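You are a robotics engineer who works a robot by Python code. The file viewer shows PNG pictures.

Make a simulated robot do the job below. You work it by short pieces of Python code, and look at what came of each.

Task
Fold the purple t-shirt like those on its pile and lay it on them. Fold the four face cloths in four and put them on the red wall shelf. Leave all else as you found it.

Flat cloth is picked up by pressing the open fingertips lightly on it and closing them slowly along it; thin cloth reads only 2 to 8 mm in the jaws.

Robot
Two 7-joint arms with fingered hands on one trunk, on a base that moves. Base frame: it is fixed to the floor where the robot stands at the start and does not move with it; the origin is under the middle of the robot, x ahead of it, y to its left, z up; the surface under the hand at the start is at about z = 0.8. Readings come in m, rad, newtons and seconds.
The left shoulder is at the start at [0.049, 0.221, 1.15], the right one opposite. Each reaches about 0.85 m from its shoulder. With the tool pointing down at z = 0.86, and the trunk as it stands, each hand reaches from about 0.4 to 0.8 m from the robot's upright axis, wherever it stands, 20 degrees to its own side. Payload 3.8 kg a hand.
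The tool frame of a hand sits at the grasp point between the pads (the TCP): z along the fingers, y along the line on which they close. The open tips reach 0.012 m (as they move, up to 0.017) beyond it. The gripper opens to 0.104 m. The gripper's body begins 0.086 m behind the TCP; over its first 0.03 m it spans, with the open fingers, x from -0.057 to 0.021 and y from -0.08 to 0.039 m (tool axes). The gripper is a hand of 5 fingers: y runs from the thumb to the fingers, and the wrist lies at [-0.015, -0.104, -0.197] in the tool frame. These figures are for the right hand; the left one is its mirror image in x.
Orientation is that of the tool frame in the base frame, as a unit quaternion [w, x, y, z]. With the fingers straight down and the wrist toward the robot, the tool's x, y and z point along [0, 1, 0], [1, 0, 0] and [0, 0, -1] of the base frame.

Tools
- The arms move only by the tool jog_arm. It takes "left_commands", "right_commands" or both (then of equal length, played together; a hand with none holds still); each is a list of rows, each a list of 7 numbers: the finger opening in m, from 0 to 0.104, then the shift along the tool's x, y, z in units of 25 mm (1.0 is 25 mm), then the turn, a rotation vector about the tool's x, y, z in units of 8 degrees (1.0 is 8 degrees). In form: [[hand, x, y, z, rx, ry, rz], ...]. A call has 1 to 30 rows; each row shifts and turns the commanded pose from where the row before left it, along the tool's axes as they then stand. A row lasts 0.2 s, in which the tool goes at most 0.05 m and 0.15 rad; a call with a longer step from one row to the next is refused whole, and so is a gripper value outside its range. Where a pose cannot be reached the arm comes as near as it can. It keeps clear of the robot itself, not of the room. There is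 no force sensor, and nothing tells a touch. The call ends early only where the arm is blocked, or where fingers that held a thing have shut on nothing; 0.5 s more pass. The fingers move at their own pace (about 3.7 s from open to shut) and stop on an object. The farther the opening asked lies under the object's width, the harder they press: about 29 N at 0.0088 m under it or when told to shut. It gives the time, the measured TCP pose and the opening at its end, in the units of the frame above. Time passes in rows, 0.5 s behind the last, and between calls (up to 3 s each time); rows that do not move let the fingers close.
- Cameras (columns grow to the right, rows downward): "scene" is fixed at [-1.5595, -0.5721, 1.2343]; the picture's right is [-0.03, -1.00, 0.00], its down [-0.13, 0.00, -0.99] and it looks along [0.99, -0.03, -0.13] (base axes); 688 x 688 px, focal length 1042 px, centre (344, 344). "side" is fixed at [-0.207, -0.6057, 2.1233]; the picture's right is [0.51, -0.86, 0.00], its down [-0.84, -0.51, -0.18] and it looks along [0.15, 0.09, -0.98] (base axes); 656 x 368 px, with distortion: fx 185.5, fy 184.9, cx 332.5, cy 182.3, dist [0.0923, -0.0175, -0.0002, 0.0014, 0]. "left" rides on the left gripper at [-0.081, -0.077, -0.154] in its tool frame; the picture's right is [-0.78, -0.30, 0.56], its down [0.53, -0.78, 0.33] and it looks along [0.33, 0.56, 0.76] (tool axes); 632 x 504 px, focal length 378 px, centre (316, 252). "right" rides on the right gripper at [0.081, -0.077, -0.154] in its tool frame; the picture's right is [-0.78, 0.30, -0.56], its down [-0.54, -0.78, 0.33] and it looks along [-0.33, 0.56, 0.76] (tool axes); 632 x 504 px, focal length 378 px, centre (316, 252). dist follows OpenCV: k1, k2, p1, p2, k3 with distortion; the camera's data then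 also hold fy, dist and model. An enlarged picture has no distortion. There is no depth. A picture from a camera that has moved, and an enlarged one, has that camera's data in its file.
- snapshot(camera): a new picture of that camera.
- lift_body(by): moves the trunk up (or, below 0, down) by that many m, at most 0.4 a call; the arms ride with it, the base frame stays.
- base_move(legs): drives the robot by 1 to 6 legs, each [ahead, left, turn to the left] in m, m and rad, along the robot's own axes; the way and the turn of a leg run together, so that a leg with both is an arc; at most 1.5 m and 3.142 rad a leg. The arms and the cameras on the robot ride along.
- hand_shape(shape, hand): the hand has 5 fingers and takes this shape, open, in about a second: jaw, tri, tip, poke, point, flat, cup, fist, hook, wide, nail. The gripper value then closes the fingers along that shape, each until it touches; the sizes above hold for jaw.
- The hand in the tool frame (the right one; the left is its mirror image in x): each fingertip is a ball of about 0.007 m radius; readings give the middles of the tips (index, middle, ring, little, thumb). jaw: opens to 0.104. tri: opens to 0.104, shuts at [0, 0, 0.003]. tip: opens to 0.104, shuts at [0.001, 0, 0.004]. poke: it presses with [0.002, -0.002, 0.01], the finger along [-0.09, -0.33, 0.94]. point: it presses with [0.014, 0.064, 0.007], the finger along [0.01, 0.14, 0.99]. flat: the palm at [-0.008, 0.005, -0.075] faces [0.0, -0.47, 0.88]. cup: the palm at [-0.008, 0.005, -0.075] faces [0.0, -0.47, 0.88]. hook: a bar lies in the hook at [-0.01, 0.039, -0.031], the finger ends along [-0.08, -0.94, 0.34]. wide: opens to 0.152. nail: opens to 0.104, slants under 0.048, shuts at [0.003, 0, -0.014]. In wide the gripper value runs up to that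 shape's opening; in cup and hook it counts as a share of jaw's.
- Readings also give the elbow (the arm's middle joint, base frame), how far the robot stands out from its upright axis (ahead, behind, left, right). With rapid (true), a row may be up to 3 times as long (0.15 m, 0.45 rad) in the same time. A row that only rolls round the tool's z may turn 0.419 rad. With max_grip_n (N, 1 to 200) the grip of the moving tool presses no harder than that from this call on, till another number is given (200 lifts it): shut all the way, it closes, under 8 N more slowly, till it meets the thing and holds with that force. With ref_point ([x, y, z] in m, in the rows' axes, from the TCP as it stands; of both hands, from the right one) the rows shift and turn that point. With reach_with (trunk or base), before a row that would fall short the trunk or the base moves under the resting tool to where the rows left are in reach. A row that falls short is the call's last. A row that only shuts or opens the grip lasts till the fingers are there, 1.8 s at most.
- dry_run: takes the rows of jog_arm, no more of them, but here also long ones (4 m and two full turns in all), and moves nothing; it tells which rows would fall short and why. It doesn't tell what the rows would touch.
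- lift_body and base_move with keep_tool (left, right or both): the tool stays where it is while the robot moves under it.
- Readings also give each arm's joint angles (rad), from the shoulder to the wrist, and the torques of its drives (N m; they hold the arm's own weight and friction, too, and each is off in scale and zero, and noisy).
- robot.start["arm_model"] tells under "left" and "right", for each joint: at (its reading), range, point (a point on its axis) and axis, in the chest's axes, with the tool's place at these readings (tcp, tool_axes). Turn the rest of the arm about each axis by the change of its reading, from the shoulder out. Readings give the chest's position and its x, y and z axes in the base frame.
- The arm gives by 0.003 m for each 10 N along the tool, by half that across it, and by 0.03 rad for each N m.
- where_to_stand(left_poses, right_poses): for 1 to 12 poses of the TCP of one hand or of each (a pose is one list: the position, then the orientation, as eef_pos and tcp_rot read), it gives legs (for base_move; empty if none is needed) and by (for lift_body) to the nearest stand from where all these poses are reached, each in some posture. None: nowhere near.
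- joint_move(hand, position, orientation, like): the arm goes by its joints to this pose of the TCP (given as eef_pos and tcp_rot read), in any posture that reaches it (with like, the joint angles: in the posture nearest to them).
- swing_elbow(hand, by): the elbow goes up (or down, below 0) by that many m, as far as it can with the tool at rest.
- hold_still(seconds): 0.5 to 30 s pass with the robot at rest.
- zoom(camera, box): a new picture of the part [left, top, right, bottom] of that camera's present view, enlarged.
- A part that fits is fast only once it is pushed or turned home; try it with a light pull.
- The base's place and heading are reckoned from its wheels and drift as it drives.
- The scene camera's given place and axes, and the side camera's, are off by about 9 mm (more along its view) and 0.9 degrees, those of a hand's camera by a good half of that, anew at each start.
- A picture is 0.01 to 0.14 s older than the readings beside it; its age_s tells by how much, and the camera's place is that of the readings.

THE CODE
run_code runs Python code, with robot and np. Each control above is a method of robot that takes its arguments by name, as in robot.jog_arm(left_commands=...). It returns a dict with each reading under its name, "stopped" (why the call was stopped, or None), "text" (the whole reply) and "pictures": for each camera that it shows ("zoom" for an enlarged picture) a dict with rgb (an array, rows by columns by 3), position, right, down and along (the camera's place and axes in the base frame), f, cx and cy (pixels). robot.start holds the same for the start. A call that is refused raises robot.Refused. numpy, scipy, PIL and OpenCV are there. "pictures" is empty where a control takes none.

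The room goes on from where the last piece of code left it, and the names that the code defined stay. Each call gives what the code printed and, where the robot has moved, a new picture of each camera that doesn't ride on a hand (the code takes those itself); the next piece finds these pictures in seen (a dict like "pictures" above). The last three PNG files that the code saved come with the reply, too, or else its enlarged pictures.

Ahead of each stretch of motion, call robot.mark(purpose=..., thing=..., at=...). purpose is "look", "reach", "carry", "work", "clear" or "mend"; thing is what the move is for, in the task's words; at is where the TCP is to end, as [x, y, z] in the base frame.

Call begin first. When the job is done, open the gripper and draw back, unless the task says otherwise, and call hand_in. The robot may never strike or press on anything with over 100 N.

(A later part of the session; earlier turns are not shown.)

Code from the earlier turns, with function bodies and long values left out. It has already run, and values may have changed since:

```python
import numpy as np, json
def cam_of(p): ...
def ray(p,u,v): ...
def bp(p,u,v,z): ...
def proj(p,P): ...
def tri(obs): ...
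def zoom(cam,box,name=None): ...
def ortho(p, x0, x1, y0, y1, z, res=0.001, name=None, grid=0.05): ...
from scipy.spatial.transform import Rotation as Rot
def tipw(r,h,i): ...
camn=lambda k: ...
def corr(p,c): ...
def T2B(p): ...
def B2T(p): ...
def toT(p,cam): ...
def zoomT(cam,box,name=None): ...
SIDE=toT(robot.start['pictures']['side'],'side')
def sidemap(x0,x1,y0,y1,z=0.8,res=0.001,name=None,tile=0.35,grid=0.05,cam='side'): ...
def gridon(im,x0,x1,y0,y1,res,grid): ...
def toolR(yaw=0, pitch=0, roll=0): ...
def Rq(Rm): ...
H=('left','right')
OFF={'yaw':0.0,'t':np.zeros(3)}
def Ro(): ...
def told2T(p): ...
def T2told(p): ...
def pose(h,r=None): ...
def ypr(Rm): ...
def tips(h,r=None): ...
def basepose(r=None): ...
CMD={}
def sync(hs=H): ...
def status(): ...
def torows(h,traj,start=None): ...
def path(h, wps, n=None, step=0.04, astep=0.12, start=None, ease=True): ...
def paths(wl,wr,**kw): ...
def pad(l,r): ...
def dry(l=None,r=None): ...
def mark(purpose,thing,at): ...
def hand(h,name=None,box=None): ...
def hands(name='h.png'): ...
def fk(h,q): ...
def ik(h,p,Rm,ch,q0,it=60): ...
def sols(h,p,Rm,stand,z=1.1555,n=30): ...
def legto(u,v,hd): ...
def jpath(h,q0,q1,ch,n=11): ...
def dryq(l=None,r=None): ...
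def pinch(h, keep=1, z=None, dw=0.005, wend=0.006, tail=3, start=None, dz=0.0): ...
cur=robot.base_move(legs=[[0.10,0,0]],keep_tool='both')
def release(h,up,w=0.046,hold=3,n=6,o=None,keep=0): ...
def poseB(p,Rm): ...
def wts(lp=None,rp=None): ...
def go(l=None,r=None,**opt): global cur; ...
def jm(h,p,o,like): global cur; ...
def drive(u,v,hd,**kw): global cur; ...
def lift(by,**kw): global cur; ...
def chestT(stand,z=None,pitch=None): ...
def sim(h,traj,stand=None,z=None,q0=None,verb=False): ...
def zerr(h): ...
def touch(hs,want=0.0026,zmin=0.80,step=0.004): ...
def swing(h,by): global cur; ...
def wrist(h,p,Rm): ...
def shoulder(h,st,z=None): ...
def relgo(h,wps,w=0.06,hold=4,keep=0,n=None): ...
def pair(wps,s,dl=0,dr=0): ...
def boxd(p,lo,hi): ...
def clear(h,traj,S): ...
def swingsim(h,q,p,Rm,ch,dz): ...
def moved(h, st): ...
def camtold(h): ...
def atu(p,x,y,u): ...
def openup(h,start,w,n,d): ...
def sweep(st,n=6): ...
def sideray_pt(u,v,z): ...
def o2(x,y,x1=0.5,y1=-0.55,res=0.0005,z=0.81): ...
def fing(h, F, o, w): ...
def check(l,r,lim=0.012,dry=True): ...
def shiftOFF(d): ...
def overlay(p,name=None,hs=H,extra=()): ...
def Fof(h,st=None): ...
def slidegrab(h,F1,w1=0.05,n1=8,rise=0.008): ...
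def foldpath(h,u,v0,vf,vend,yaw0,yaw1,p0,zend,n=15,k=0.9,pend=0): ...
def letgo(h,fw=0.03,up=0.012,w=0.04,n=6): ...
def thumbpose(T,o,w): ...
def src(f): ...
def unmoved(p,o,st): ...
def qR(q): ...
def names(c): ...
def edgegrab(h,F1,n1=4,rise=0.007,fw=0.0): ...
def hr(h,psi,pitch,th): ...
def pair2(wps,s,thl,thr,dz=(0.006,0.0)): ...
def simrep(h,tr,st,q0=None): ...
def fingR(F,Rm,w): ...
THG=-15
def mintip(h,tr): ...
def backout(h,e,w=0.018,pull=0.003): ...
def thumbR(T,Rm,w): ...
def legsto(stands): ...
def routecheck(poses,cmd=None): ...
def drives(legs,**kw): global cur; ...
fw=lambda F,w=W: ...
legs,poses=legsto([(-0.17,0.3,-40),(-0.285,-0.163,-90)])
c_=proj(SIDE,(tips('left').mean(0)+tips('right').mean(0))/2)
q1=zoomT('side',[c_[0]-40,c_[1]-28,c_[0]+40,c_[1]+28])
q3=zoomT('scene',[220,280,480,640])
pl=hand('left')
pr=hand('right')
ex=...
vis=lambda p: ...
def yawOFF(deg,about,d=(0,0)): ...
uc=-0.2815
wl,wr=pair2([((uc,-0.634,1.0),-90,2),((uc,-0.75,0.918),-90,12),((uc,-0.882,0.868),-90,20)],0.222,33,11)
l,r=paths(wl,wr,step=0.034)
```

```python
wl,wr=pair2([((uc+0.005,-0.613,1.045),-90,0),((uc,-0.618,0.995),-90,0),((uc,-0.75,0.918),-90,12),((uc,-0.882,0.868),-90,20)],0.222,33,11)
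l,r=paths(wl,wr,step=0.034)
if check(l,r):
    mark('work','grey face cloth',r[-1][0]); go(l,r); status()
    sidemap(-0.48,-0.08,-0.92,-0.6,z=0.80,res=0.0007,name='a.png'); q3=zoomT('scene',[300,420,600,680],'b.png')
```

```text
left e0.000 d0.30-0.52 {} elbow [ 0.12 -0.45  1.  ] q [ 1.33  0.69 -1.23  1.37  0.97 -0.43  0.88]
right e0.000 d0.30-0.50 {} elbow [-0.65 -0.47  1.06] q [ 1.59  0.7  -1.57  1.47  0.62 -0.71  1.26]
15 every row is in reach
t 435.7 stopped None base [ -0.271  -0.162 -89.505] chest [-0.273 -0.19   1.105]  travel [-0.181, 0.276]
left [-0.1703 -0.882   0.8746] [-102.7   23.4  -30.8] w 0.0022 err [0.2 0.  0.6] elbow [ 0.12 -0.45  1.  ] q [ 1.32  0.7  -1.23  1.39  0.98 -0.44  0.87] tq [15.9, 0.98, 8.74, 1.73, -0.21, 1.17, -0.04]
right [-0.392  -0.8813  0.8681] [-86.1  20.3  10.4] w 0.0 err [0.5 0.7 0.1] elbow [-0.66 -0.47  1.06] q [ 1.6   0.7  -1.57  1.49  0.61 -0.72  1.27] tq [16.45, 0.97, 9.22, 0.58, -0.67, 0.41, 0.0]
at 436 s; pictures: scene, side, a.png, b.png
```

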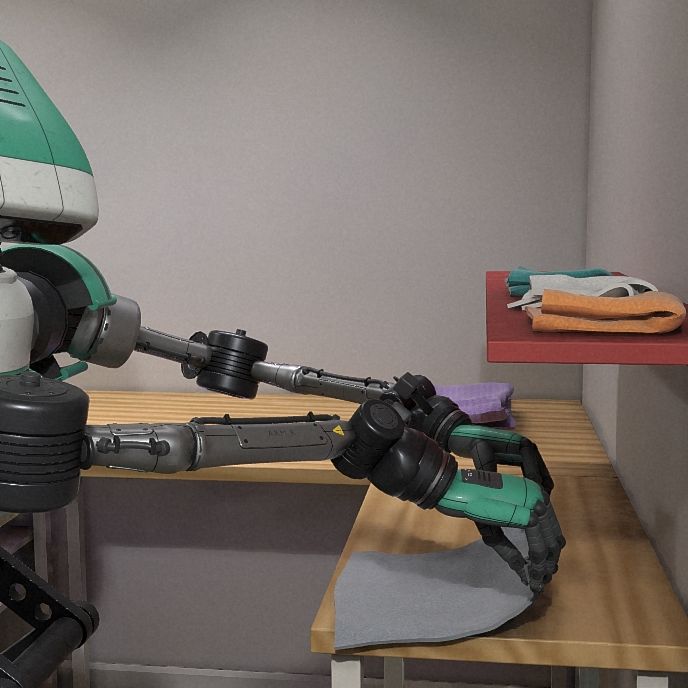

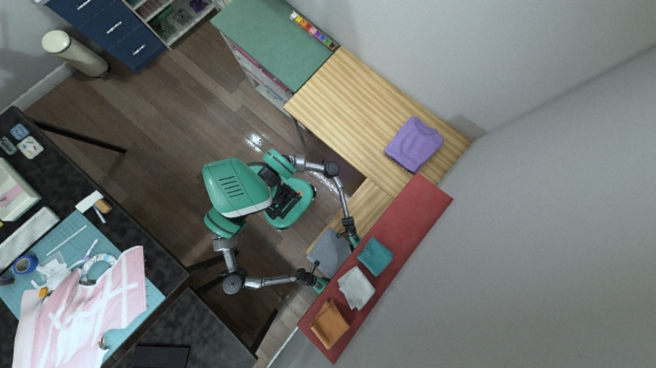

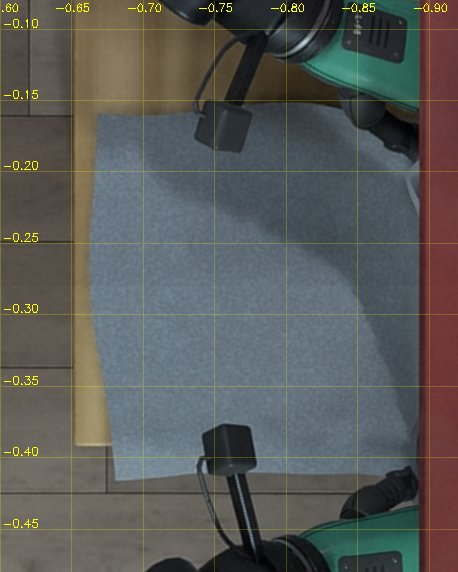

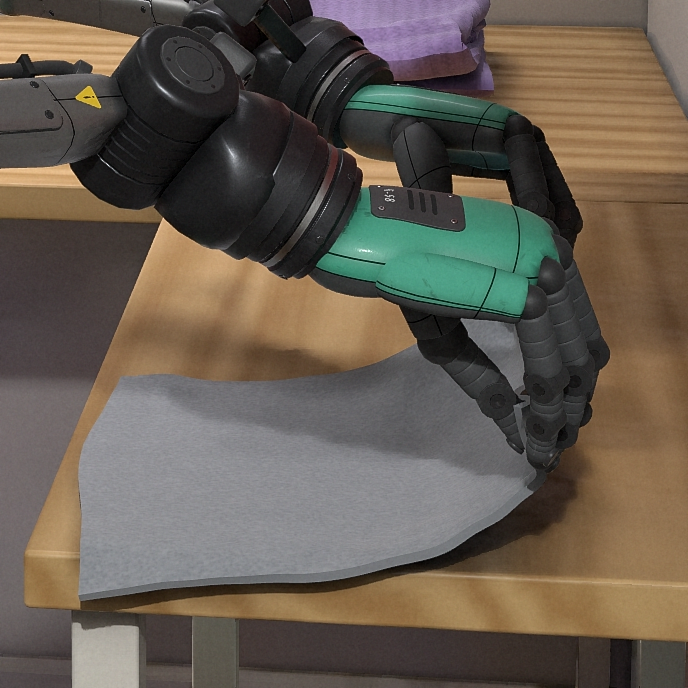

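```python
wl,wr=pair2([((uc,-0.85,0.889),-90.5,25),((uc,-0.805,0.9),-91.5,33),((uc,-0.758,0.885),-92.5,42),((uc,-0.73,0.856),-93,50),((uc,-0.717,0.826),-93.5,55)],0.222,33,11)
l,r=paths(wl,wr,step=0.028)
if check(l,r):
    mark('work','grey face cloth',r[-1][0]); go(l,r); status()
    sidemap(-0.48,-0.08,-0.88,-0.58,z=0.805,res=0.0006,name='a.png'); q3=zoomT('scene',[270,480,510,680],'b.png')
```

```text
left e0.000 d0.39-0.51 {('wing', 'palm'): 0.022} elbow [ 0.09 -0.24  0.84] q [ 0.16  0.54 -0.35  1.89 -0.46  0.07  1.27]
right e0.000 d0.35-0.49 {('wing', 'palm'): 0.037} elbow [-0.71 -0.37  0.97] q [ 1.07  0.97 -1.63  2.08 -0.87 -1.2   2.05]
11 every row is in reach
t 438.6 stopped None base [ -0.271  -0.162 -89.505] chest [-0.273 -0.19   1.105]  travel [-0.181, 0.276]
left [-0.1707 -0.7235  0.8317] [-121.6   59.4  -18.2] w 0.0022 err [ 0.1  0.3 -0.3] elbow [ 0.09 -0.24  0.84] q [ 0.15  0.56 -0.36  1.9  -0.39  0.07  1.21] tq [6.98, 2.64, 4.09, 6.63, -0.03, 0.82, -0.1]
right [-0.3914 -0.7089  0.826 ] [-84.6  55.6   6.3] w 0.0 err [0.9 1.3 0. ] elbow [-0.71 -0.38  0.98] q [ 1.1   0.96 -1.67  2.09 -0.87 -1.23  2.06] tq [10.34, 2.78, 7.03, 3.03, -0.93, -0.42, -0.05]
at 439 s; pictures: scene, side, a.png, b.png
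```

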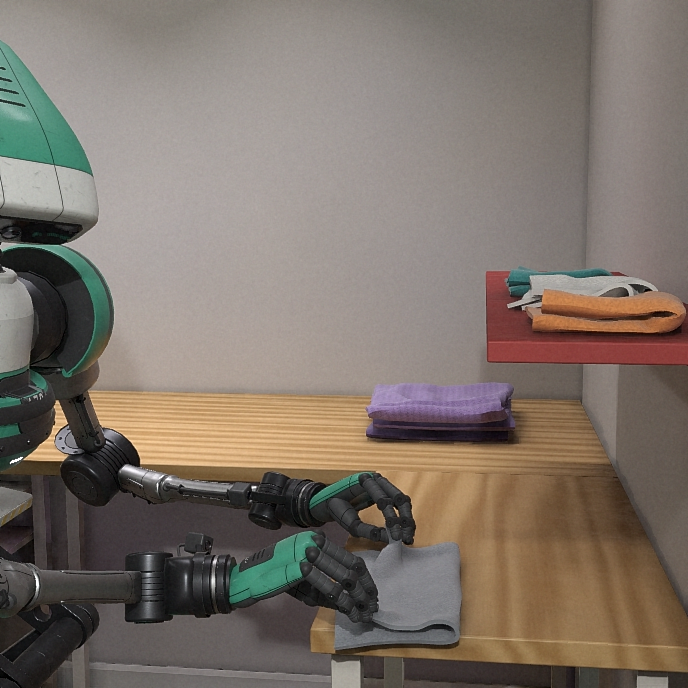

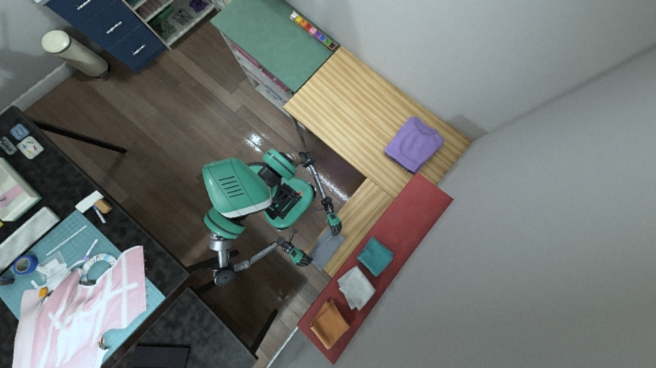

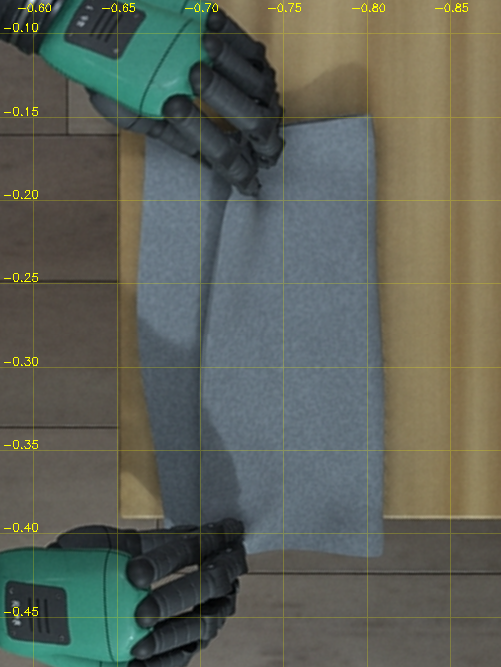

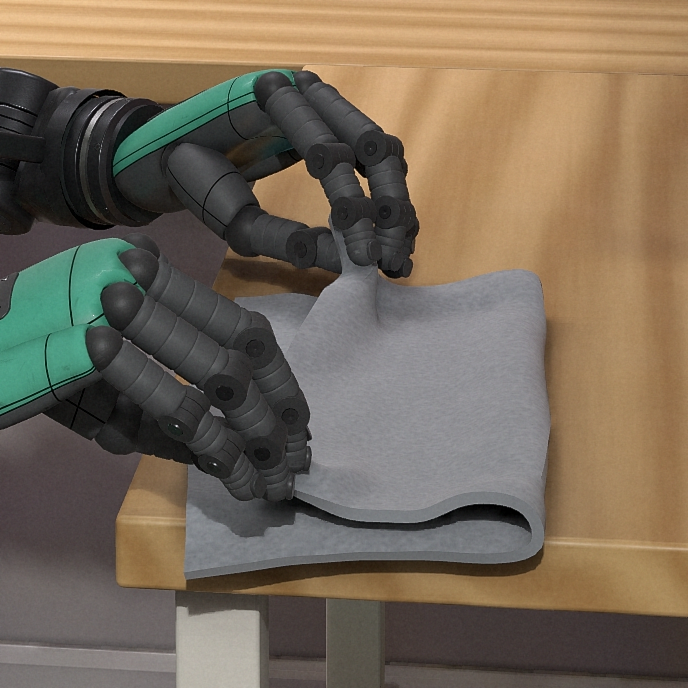

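```python
pL,RL_,_=CMD['left']
l=[(pL+[0.001,0.006,0],RL_,0.0),(pL+[0.002,0.013,0],RL_,0.0)]
keep=list(CMD['left']); CMD['left']=[pL+[0.002,0.016,0],RL_,0.0]; l+=backout('left',(0.1,0.99,0),pull=0.002); CMD['left']=keep
r=[tuple(CMD['right'])]*2+backout('right',(0,1,0),pull=0.0)
l+=path('left',[((-0.145,-0.665,0.875),hr('left',-90,48,24),0.02)],start=l[-1],n=3)
r+=path('right',[((-0.394,-0.674,0.868),hr('right',-78,42,7),0.04)],start=r[-1],n=3)
if check(l,r):
    mark('clear','grey face cloth',r[-1][0]); go(l,r); status()
    sidemap(-0.48,-0.08,-0.88,-0.58,z=0.805,res=0.0006,name='a.png'); q3=zoomT('scene',[270,480,510,680],'b.png')
```

```text
left e0.000 d0.30-0.41 {('wing', 'palm'): 0.022} elbow [ 0.14 -0.2   0.87] q [-0.04  0.71 -0.29  2.32 -0.35 -0.41  1.19]
right e0.000 d0.30-0.37 {('wing', 'palm'): 0.036} elbow [-0.76 -0.34  1.04] q [ 1.24  1.24 -1.6   2.35 -0.46 -0.85  1.82]
11 every row is in reach
t 441.4 stopped None base [ -0.271  -0.162 -89.505] chest [-0.273 -0.19   1.105]  travel [-0.181, 0.276]
left [-0.1449 -0.6636  0.8745] [-108.5   50.5  -15.6] w 0.0183 err [ 0.1  1.4 -0.5] elbow [ 0.14 -0.2   0.88] q [-0.05  0.73 -0.28  2.33 -0.37 -0.4   1.21] tq [5.14, 4.63, 4.33, 6.47, -0.34, 0.77, -0.06]
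right [-0.3927 -0.6733  0.8684] [-73.1  42.4   5. ] w 0.04 err [1.3 0.7 0.4] elbow [-0.76 -0.34  1.04] q [ 1.28  1.24 -1.64  2.36 -0.47 -0.88  1.83] tq [8.92, 3.16, 7.29, 2.83, -0.93, -0.29, 0.0]
at 441 s; pictures: scene, side, a.png, b.png
```

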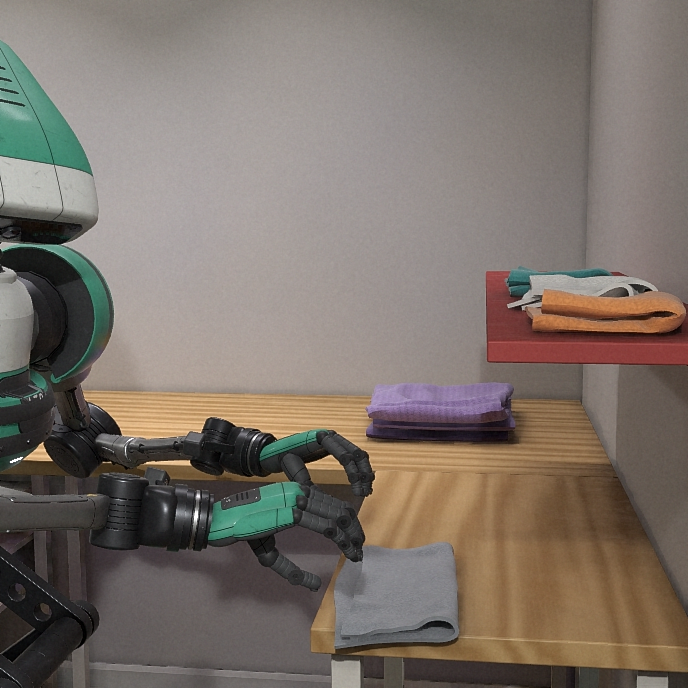

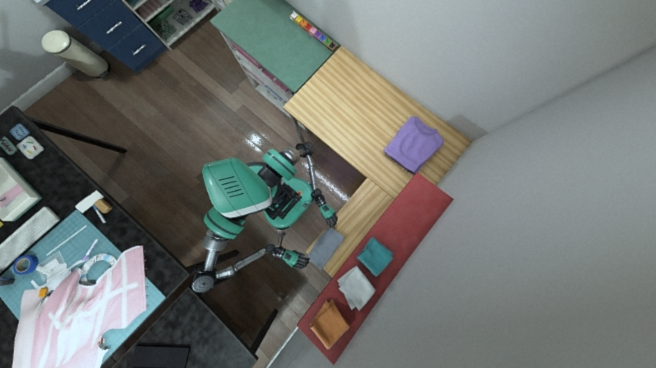

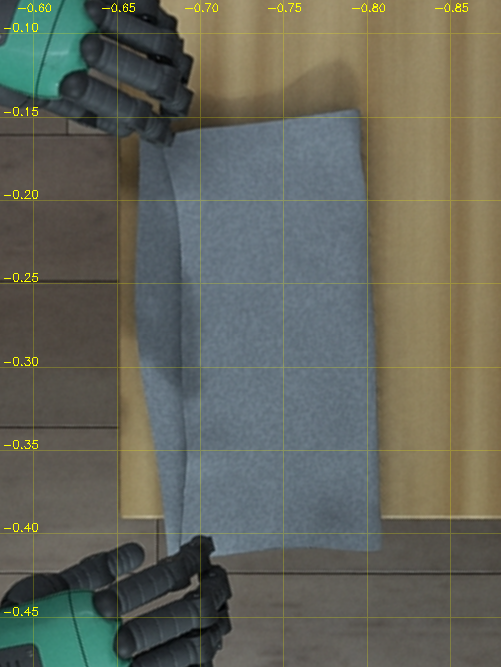

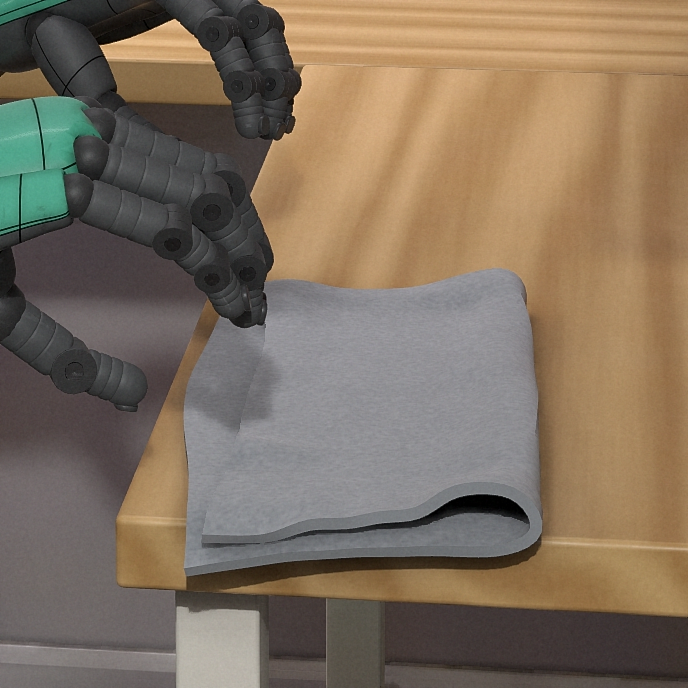

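```python
Rg2=hr('right',2,58,THG); VG=-0.745
gpre=thumbR((-0.44,VG,0.762),Rg2,0.06)
r=path('right',[((-0.42,-0.708,0.875),(-42,16,0),0.06),((-0.44,-0.741,0.845),hr('right',-5,28,THG*0.7),0.06),gpre])
if check(None,r):
    mark('reach','grey face cloth',gpre[0]); go(None,r); status()
    c_=proj(SIDE,tips('right').mean(0)); q1=zoomT('side',[c_[0]-30,c_[1]-22,c_[0]+30,c_[1]+22]); overlay(q1,'a.png')
    pr=hand('right'); overlay(pr,'c.png',extra=[(-0.392,-0.654,0.797),(-0.392,-0.654,0.768),(-0.392,-0.75,0.768)])
```

```text
right e0.000 d0.30-0.59 {} elbow [-0.61 -0.4   0.89] q [ 0.77  0.46 -0.33  0.89  2.26 -1.47 -1.89]
21 every row is in reach
t 446.1 stopped None base [ -0.271  -0.162 -89.505] chest [-0.273 -0.19   1.106]  travel [-0.181, 0.276]
left [-0.145  -0.6636  0.8747] [-108.6   50.6  -15.6] w 0.0183 err [-0.   1.4 -0.3] elbow [ 0.14 -0.2   0.88] q [-0.05  0.73 -0.28  2.33 -0.37 -0.4   1.21] tq [5.01, 4.34, 4.19, 6.44, -0.37, 0.73, -0.03]
right [-0.4216 -0.7423  0.7954] [-10.9  59.1  -8. ] w 0.0586 err [1.  1.3 0.1] elbow [-0.66 -0.4   0.92] q [ 0.9   0.67 -0.85  0.93  2.75 -1.32 -2.06] tq [14.78, 4.57, 6.24, 3.12, 1.11, -0.49, -0.08]
at 446 s; pictures: scene, side, a.png, c.png
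```

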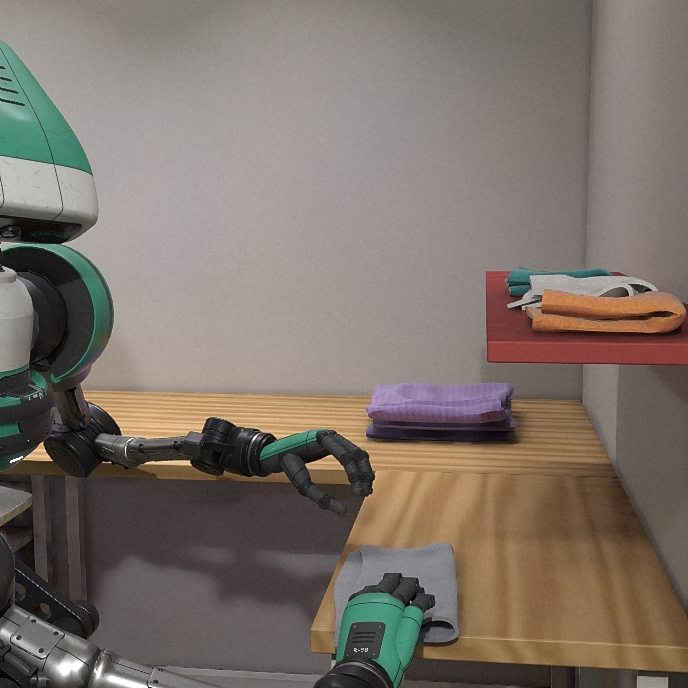

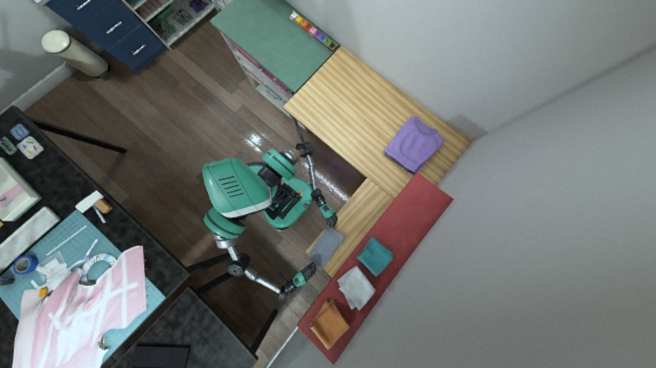

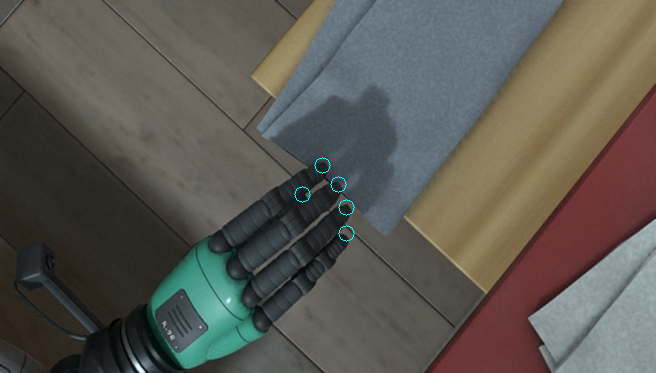

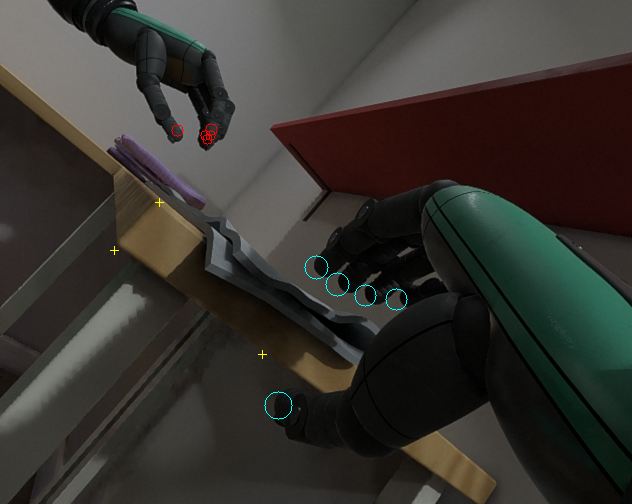

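```python
VG=-0.744
r=path('right',[thumbR((-0.4015,VG,0.761),Rg2,0.06)],n=4)
for w in np.arange(0.055,0.0,-0.005):
    s_=(0.06-w)/0.055; z_=0.761+(0.808-0.761)*s_; u_=-0.4015+0.001*s_+0.008*np.clip((z_-0.797)/0.011,0,1)
    r.append(thumbR((u_,VG,z_),Rg2,w)[:2]+(w if w>=0.013 else 0.0,))
r+=[r[-1]]*2
if check(None,r):
    mark('reach','grey face cloth',r[-1][0]); go(None,r); status()
    pr=hand('right','a.png',[160,170,460,420]); q3=zoomT('scene',[270,500,490,688],'b.png')
```

```text
right e0.000 d0.57-0.58 {} elbow [-0.6  -0.39  0.88] q [ 0.72  0.42 -0.27  1.05  2.18 -1.39 -1.79]
17 every row is in reach
t 449.9 stopped None base [ -0.271  -0.162 -89.505] chest [-0.273 -0.19   1.105]  travel [-0.181, 0.276]
left [-0.145  -0.6636  0.8747] [-108.6   50.6  -15.6] w 0.0183 err [-0.   1.4 -0.3] elbow [ 0.14 -0.2   0.88] q [-0.05  0.73 -0.28  2.33 -0.37 -0.4   1.21] tq [4.96, 3.78, 4.07, 6.21, -0.38, 0.73, -0.1]
right [-0.388  -0.7428  0.8188] [-10.9  59.1  -8. ] w 0.0109 err [1.6 0.3 0.8] elbow [-0.64 -0.39  0.9 ] q [ 0.77  0.57 -0.55  1.08  2.47 -1.27 -1.88] tq [14.04, 3.95, 5.59, 4.67, 1.08, -0.24, -0.04]
at 450 s; pictures: scene, side, a.png, b.png
```

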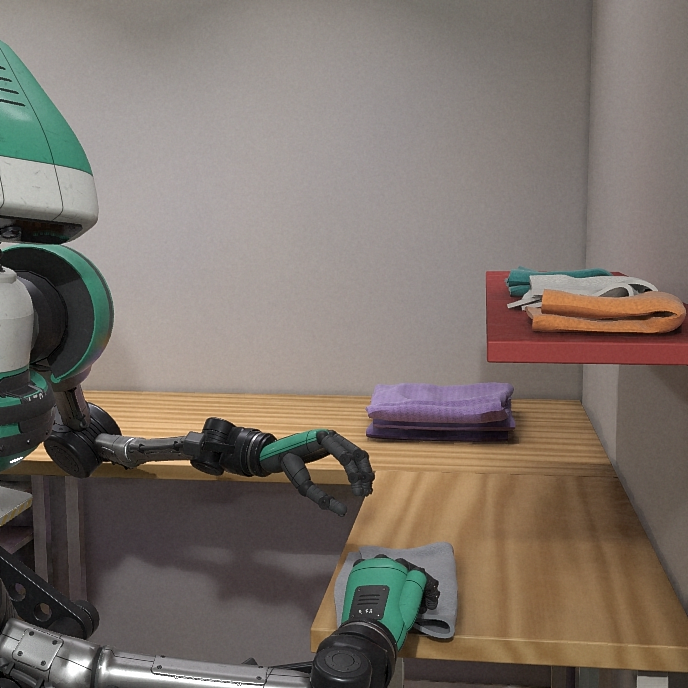

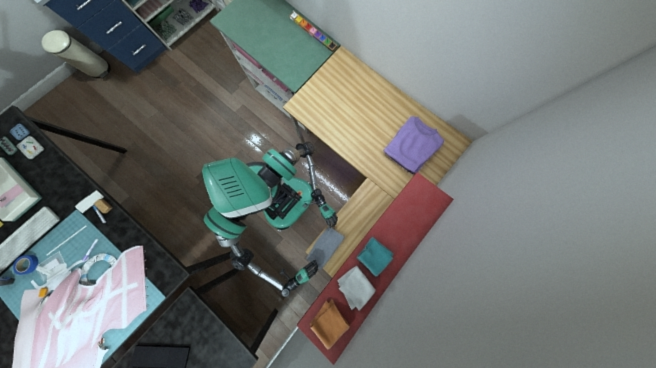

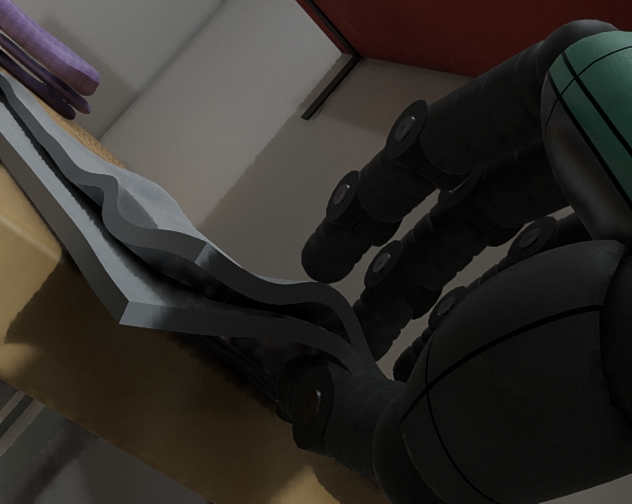

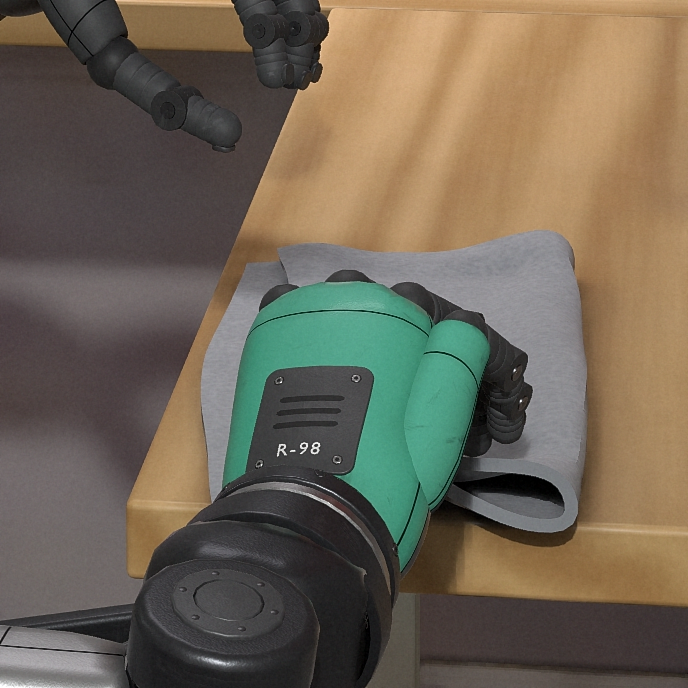

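```python
p_,R_=pose('right'); print(((tips('right')-p_)@R_).round(4)); print(tips('right').round(4)); print(cur['text'][:1500])
```

```text
[[ 0.0055  0.0159  0.0041]
 [-0.0107  0.0022  0.0042]
 [-0.0271 -0.0002  0.0007]
 [-0.0435  0.0018 -0.012 ]
 [ 0.0003 -0.0172  0.0025]]
[[-0.3752 -0.7381  0.8295]
 [-0.3854 -0.7542  0.82  ]
 [-0.3926 -0.7693  0.822 ]
 [-0.4052 -0.7823  0.8325]
 [-0.395  -0.7435  0.8029]]
time: 449.9
left_eef_pos: [-0.2443, -0.6234, 0.8747]
left_tcp_rot: [0.382, 0.884, -0.155, -0.219]
left_width: 0.0183
left_shape: jaw
left_fingertips: [[-0.0053, 0.0158, 0.0044], [0.0115, 0.0169, 0.0037], [0.028, 0.017, 0.0004], [0.043, 0.0188, -0.0119], [-0.0008, -0.0183, 0.0035]]
left_joint angles: [-0.052, 0.733, -0.283, 2.332, -0.367, -0.401, 1.213]
left_joint torques: [4.96, 3.78, 4.07, 6.21, -0.38, 0.73, -0.1]
left_elbow: [0.105, -0.2051, 0.875]
right_eef_pos: [-0.4965, -0.6649, 0.8188]
right_tcp_rot: [0.437, 0.689, 0.528, 0.234]
right_width: 0.0109
right_shape: jaw
right_fingertips: [[0.0055, 0.0159, 0.0041], [-0.0107, 0.0022, 0.0042], [-0.0271, -0.0002, 0.0007], [-0.0435, 0.0018, -0.012], [0.0003, -0.0172, 0.0025]]
right_joint angles: [0.773, 0.571, -0.55, 1.082, 2.47, -1.269, -1.885]
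right_joint torques: [14.04, 3.95, 5.59, 4.67, 1.08, -0.24, -0.04]
right_elbow: [-0.6899, -0.2811, 0.8983]
right joints allow a turn about the tool's z of: [1.571, -1.396]
trunk travel left (down, up): [-0.181, 0.276]
robot x, y, heading: [-0.2928, -0.1087, -1.714]
stands out: [0.63, 0.38, 0.48, 0.44]
chest position: [-0.2996, -0.1361, 1.1053]
chest axes: [[-0.1377, -0.9704, -0.1982], [0.9901, -0.1405, 0.0], [-0.0279, -0.1963, 0.9802]]
at 450 s; pictures: none, as the robot has not moved
```

```python
Tt=np.array([-0.392,VG,0.811])
r=[thumbR(Tt,Rg2,w)[:2]+(0.03,) for w in (0.02,0.025,0.03,0.03)]
r+=[thumbR(Tt,Rg2,w)[:2]+(0.0,) for w in (0.026,0.021,0.016,0.011,0.006,0.005,0.005)]
mark('mend','grey face cloth',r[-1][0]); go(None,r); status(); p_,R_=pose('right'); print(((tips('right')-p_)@R_).round(4))
pr=hand('right','a.png',[160,170,460,420])
```

```text
t 452.8 stopped None base [ -0.271  -0.162 -89.505] chest [-0.273 -0.19   1.105]  travel [-0.181, 0.276]
left [-0.145  -0.6636  0.8747] [-108.6   50.6  -15.6] w 0.0183 err [-0.   1.4 -0.3] elbow [ 0.14 -0.2   0.88] q [-0.05  0.73 -0.28  2.33 -0.37 -0.4   1.21] tq [4.83, 4.2, 4.28, 6.33, -0.34, 0.74, -0.05]
right [-0.3879 -0.7433  0.8219] [-10.9  59.1  -8. ] w 0.0 err [ 1.3 -0.2  0.9] elbow [-0.64 -0.39  0.9 ] q [ 0.77  0.57 -0.54  1.09  2.46 -1.27 -1.87] tq [13.92, 4.72, 5.63, 4.88, 1.08, -0.17, -0.03]
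[[ 0.007   0.0059  0.0054]
 [-0.0112  0.0036  0.0051]
 [-0.0281  0.      0.0001]
 [-0.0435  0.0018 -0.012 ]
 [ 0.0001 -0.011   0.0032]]
at 453 s; pictures: scene, side, a.png
```

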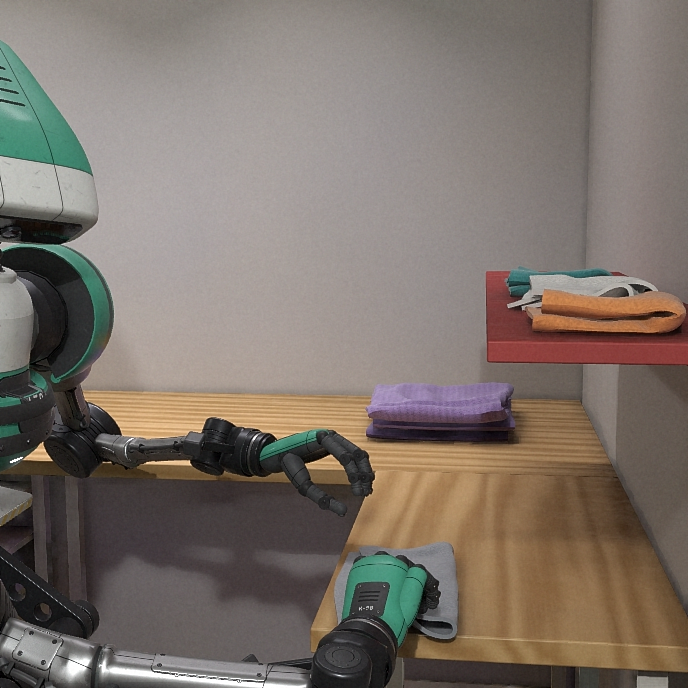

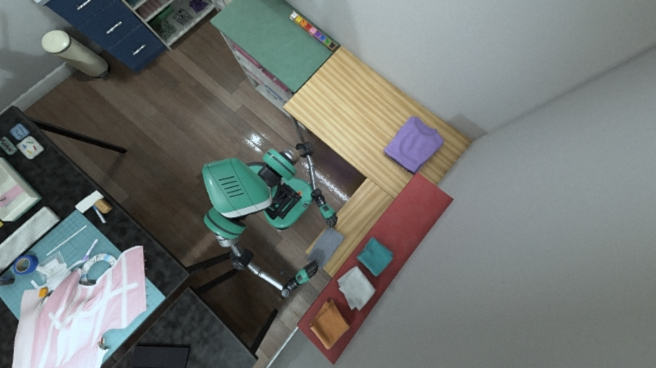

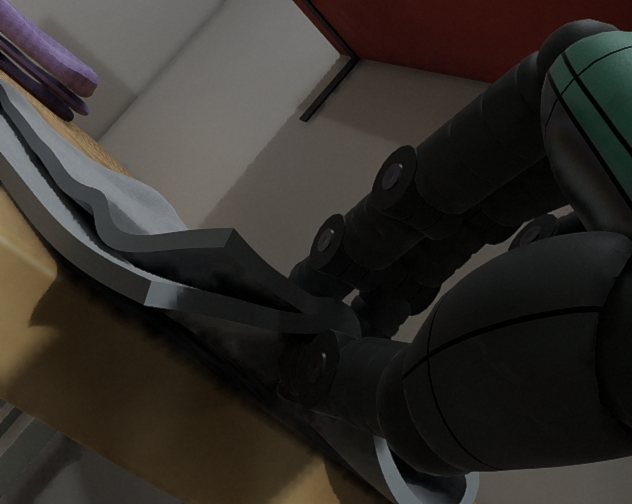

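```python
ST=np.array([0.055,-0.265,-68.]); US=0.075
pp,RR=unmoved((US,-0.775,1.275),hr('right',-90,6,THG),ST); print(pp,ypr(RR))
r=path('right',[((-0.362,-0.735,0.91),hr('right',2,32,THG),None),((-0.335,-0.72,1.05),hr('right',-15,12,THG),None),((-0.385,-0.69,1.18),hr('right',-62,8,THG),None),(pp,RR,None)],step=0.04)
l=[tuple(CMD['left'])]*10+path('left',[((-0.14,-0.70,0.95),(-99,18,0),0.03)],n=10)
l+=[l[-1]]*(len(r)-len(l))
print(check(l,r))
Sl=sim('left',l); Sr=sim('right',r)
legs,poses=legsto([tuple(ST)])
keep={h:CMD[h] for h in H}; CMD.update({'left':list(l[-1]),'right':list(r[-1])})
for st in poses:
    ml,mr=moved('left',st),moved('right',st); s1=sim('left',[ml],st,q0=Sl['Q'][-1]); s2=sim('right',[mr],st,q0=Sr['Q'][-1]); print(st.round(2),mr[0].round(3),ml[0].round(2),clear('left',[ml],s1),clear('right',[mr],s2))
CMD.update(keep)
t3=path('right',[((US,-0.885,1.272),hr('right',-90,10,THG),None),((US,-0.95,1.27),hr('right',-90,19,THG),None),((US,-1.003,1.275),hr('right',-90,28,THG),None),((US,-0.93,1.228),hr('right',-90,45,THG),None),((US,-0.889,1.165),hr('right',-90,55,THG),None),((US,-0.82,1.19),hr('right',-90,45,THG),None)],start=mr)
simrep('right',t3,ST,Sr['Q'][-1])
```

```text
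[-0.43916186 -0.64403083  1.275     ] [-113.10930503    6.21003119  -14.91591468]
left e0.000 d0.28-0.32 {} elbow [ 0.14 -0.39  0.95] q [ 0.92  0.77 -0.64  2.25  0.51 -1.45  0.78]
right e0.000 d0.42-0.56 {} elbow [-0.61 -0.39  1.31] q [ 2.72  0.53 -1.7   1.5   1.53 -1.98  1.04]
29 every row is in reach
True
[ -0.23  -0.18 -86.82] [-0.378 -0.671  1.275] [-0.08 -0.71  0.95] {} {}
[ -0.19  -0.2  -84.13] [-0.316 -0.695  1.275] [-0.01 -0.72  0.95] {} {}
[ -0.15  -0.22 -81.44] [-0.252 -0.716  1.275] [ 0.05 -0.73  0.95] {} {}
[ -0.11  -0.23 -78.75] [-0.188 -0.734  1.275] [ 0.12 -0.73  0.95] {} {}
[ -0.07  -0.24 -76.06] [-0.123 -0.749  1.275] [ 0.18 -0.73  0.95] {} {}
[ -0.03  -0.25 -73.38] [-0.058 -0.761  1.275] [ 0.25 -0.73  0.95] {} {}
[  0.01  -0.26 -70.69] [ 0.009 -0.769  1.275] [ 0.31 -0.73  0.95] {} {}
[  0.05  -0.26 -68.  ] [ 0.075 -0.775  1.275] [ 0.37 -0.72  0.95] {} {}
right e0.000 d0.35-0.56 {} elbow [-0.22 -0.64  1.25] q [ 2.51  0.72 -1.8   2.15  0.76 -1.93  1.49] qmin [ 2.4  0.4 -2.   1.1  0.5 -1.9  0.9] qmax [ 2.7  0.7 -1.7  2.2  1.5 -1.4  1.6]
at 453 s; pictures: scene, side
```

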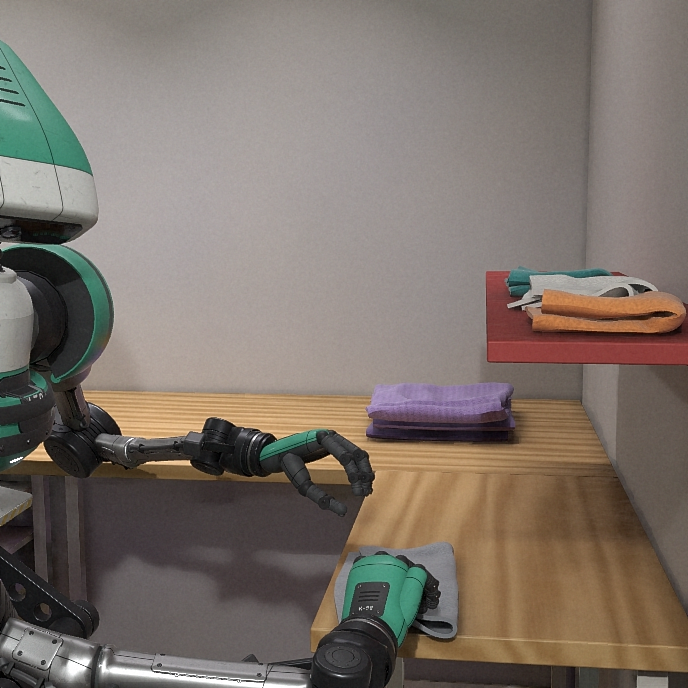

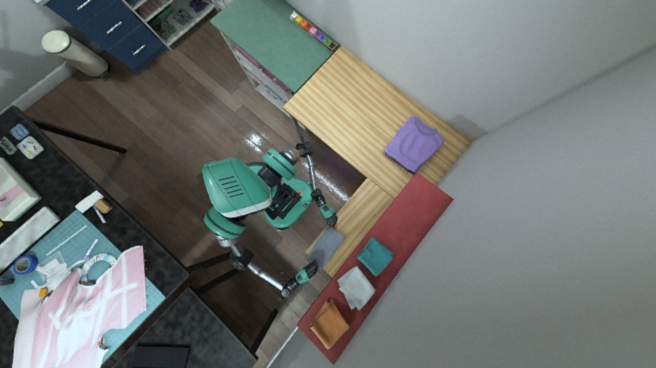

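```python
pp,RR=unmoved((US,-0.765,1.275),hr('right',-88,13,THG),ST)
r=path('right',[((-0.362,-0.735,0.91),hr('right',2,32,THG),None),((-0.335,-0.72,1.05),hr('right',-15,12,THG),None),((-0.385,-0.69,1.18),hr('right',-62,10,THG),None),(pp,RR,None)],step=0.04)
l=[tuple(CMD['left'])]*10+path('left',[((-0.14,-0.70,0.95),(-99,18,0),0.03)],n=10)
l+=[l[-1]]*(len(r)-len(l))
if check(l,r):
    mark('carry','grey face cloth',r[-1][0]); ok=go(l,r)
    if ok:
        mark('carry','grey face cloth',moved('right',ST)[0]); drive(*ST); status()
        q3=zoomT('scene',[340,100,640,450]); overlay(q3,'a.png'); pr=hand('right','b.png')
        c_=proj(SIDE,np.array([0.07,-0.79,1.2])); q1=zoomT('side',[c_[0]-45,c_[1]-30,c_[0]+45,c_[1]+30]); overlay(q1,'c.png')
```

```text
left e0.000 d0.28-0.32 {} elbow [ 0.14 -0.39  0.95] q [ 0.92  0.77 -0.64  2.25  0.51 -1.45  0.78]
right e0.000 d0.41-0.56 {} elbow [-0.63 -0.38  1.31] q [ 2.71  0.58 -1.65  1.65  1.44 -1.97  1.1 ]
28 every row is in reach
t 462.2 stopped None base [  0.053  -0.266 -68.592] chest [ 0.067 -0.293  1.106]  travel [-0.181, 0.275]
left [ 0.3726 -0.7215  0.9503] [-78.1  18.   -0. ] w 0.027 err [0. 0. 0.] elbow [ 0.52 -0.33  0.94] q [ 0.9   0.76 -0.62  2.26  0.5  -1.45  0.76] tq [11.05, 2.3, 6.37, 2.66, -0.72, 0.72, -0.04]
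right [ 0.0746 -0.7657  1.2756] [-92.1  13.1 -14.7] w 0.0 err [0. 0. 0.] elbow [-0.19 -0.61  1.3 ] q [ 2.67  0.57 -1.59  1.65  1.41 -2.01  1.1 ] tq [10.36, -0.87, 5.7, -4.45, -0.84, 0.17, -0.01]
at 463 s; pictures: scene, side, a.png, b.png, c.png
```

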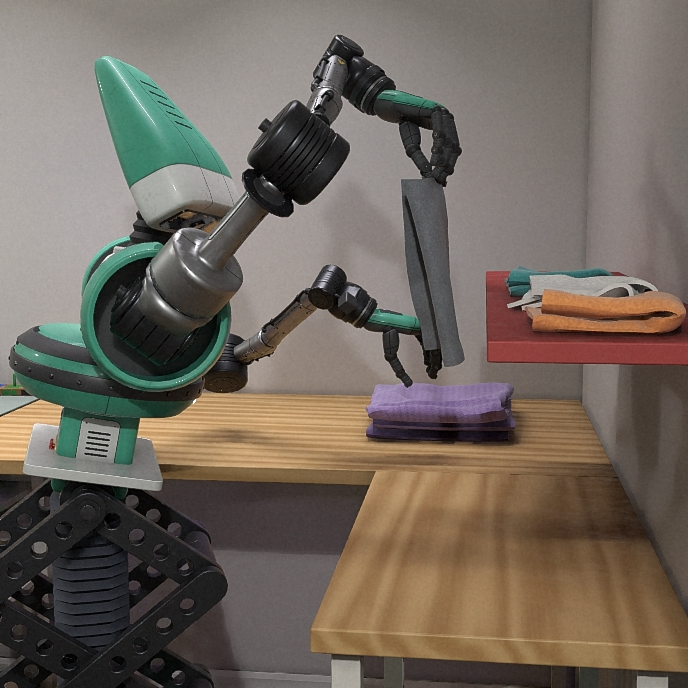

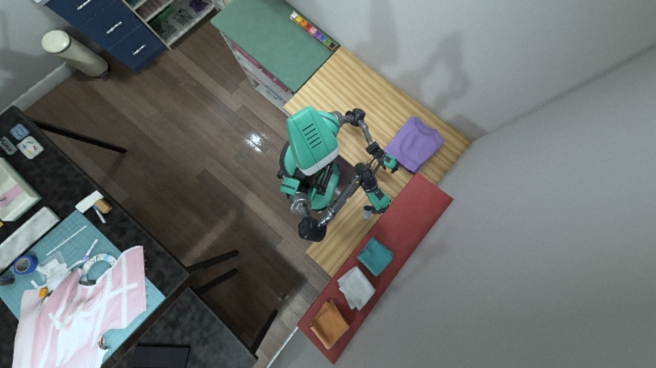

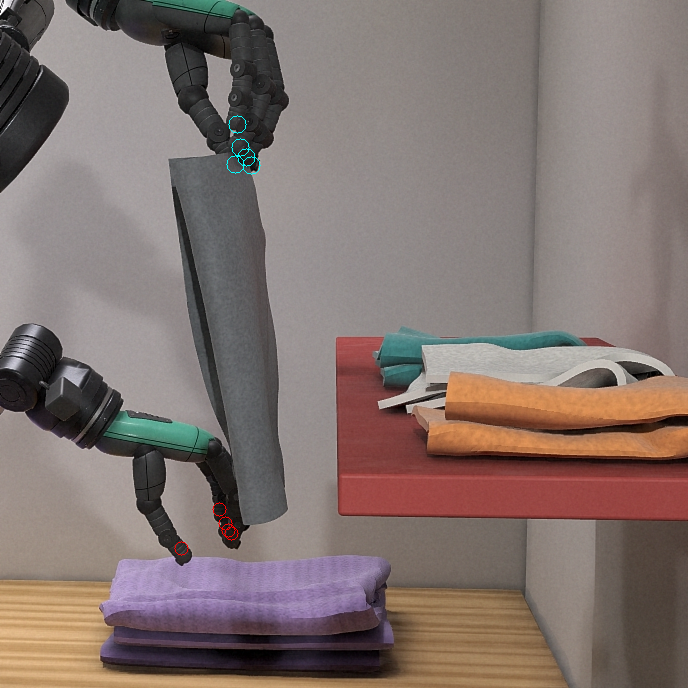

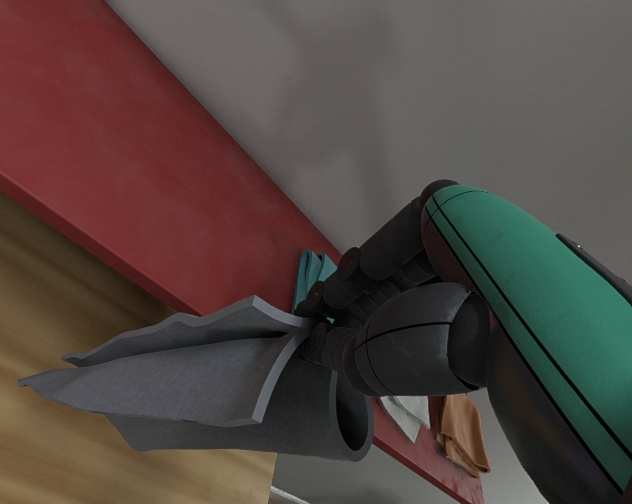

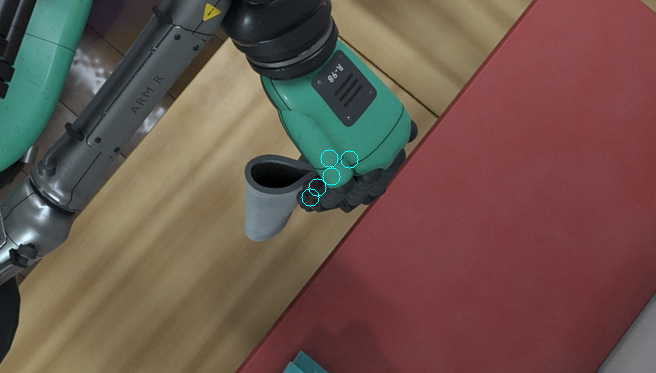

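```python
r=path('right',[((US,-0.885,1.282),hr('right',-90,12,THG),None),((US,-0.95,1.282),hr('right',-90,19,THG),None),((US,-1.003,1.286),hr('right',-90,27,THG),None)],n=13)
if check(None,r):
    mark('carry','grey face cloth',r[-1][0]); go(None,r); status()
    pl=hand('right','a.png'); q3=zoomT('scene',[430,140,688,400],'b.png'); sidemap(-0.1,0.25,-1.07,-0.77,z=1.135,res=0.0006,name='c.png')
```

```text
right e0.000 d0.48-0.57 {} elbow [-0.13 -0.64  1.28] q [ 2.47  0.39 -1.81  1.    1.06 -1.45  0.83]
13 every row is in reach
t 468.9 stopped None base [  0.053  -0.266 -68.592] chest [ 0.067 -0.293  1.106]  travel [-0.181, 0.275]
left [ 0.3729 -0.7216  0.9502] [-78.1  18.   -0. ] w 0.027 err [ 0.3 -0.1 -0.1] elbow [ 0.52 -0.33  0.94] q [ 0.9   0.77 -0.62  2.26  0.5  -1.45  0.76] tq [10.79, 2.51, 6.3, 2.42, -0.64, 0.74, -0.04]
right [ 0.0749 -1.0028  1.2859] [-96.9  27.6 -13.5] w 0.0 err [-0.1  0.2 -0.1] elbow [-0.13 -0.65  1.27] q [ 2.46  0.42 -1.77  1.03  1.03 -1.48  0.82] tq [16.52, -1.08, 5.98, -2.82, -0.97, 0.46, 0.0]
at 469 s; pictures: scene, side, a.png, b.png, c.png
```

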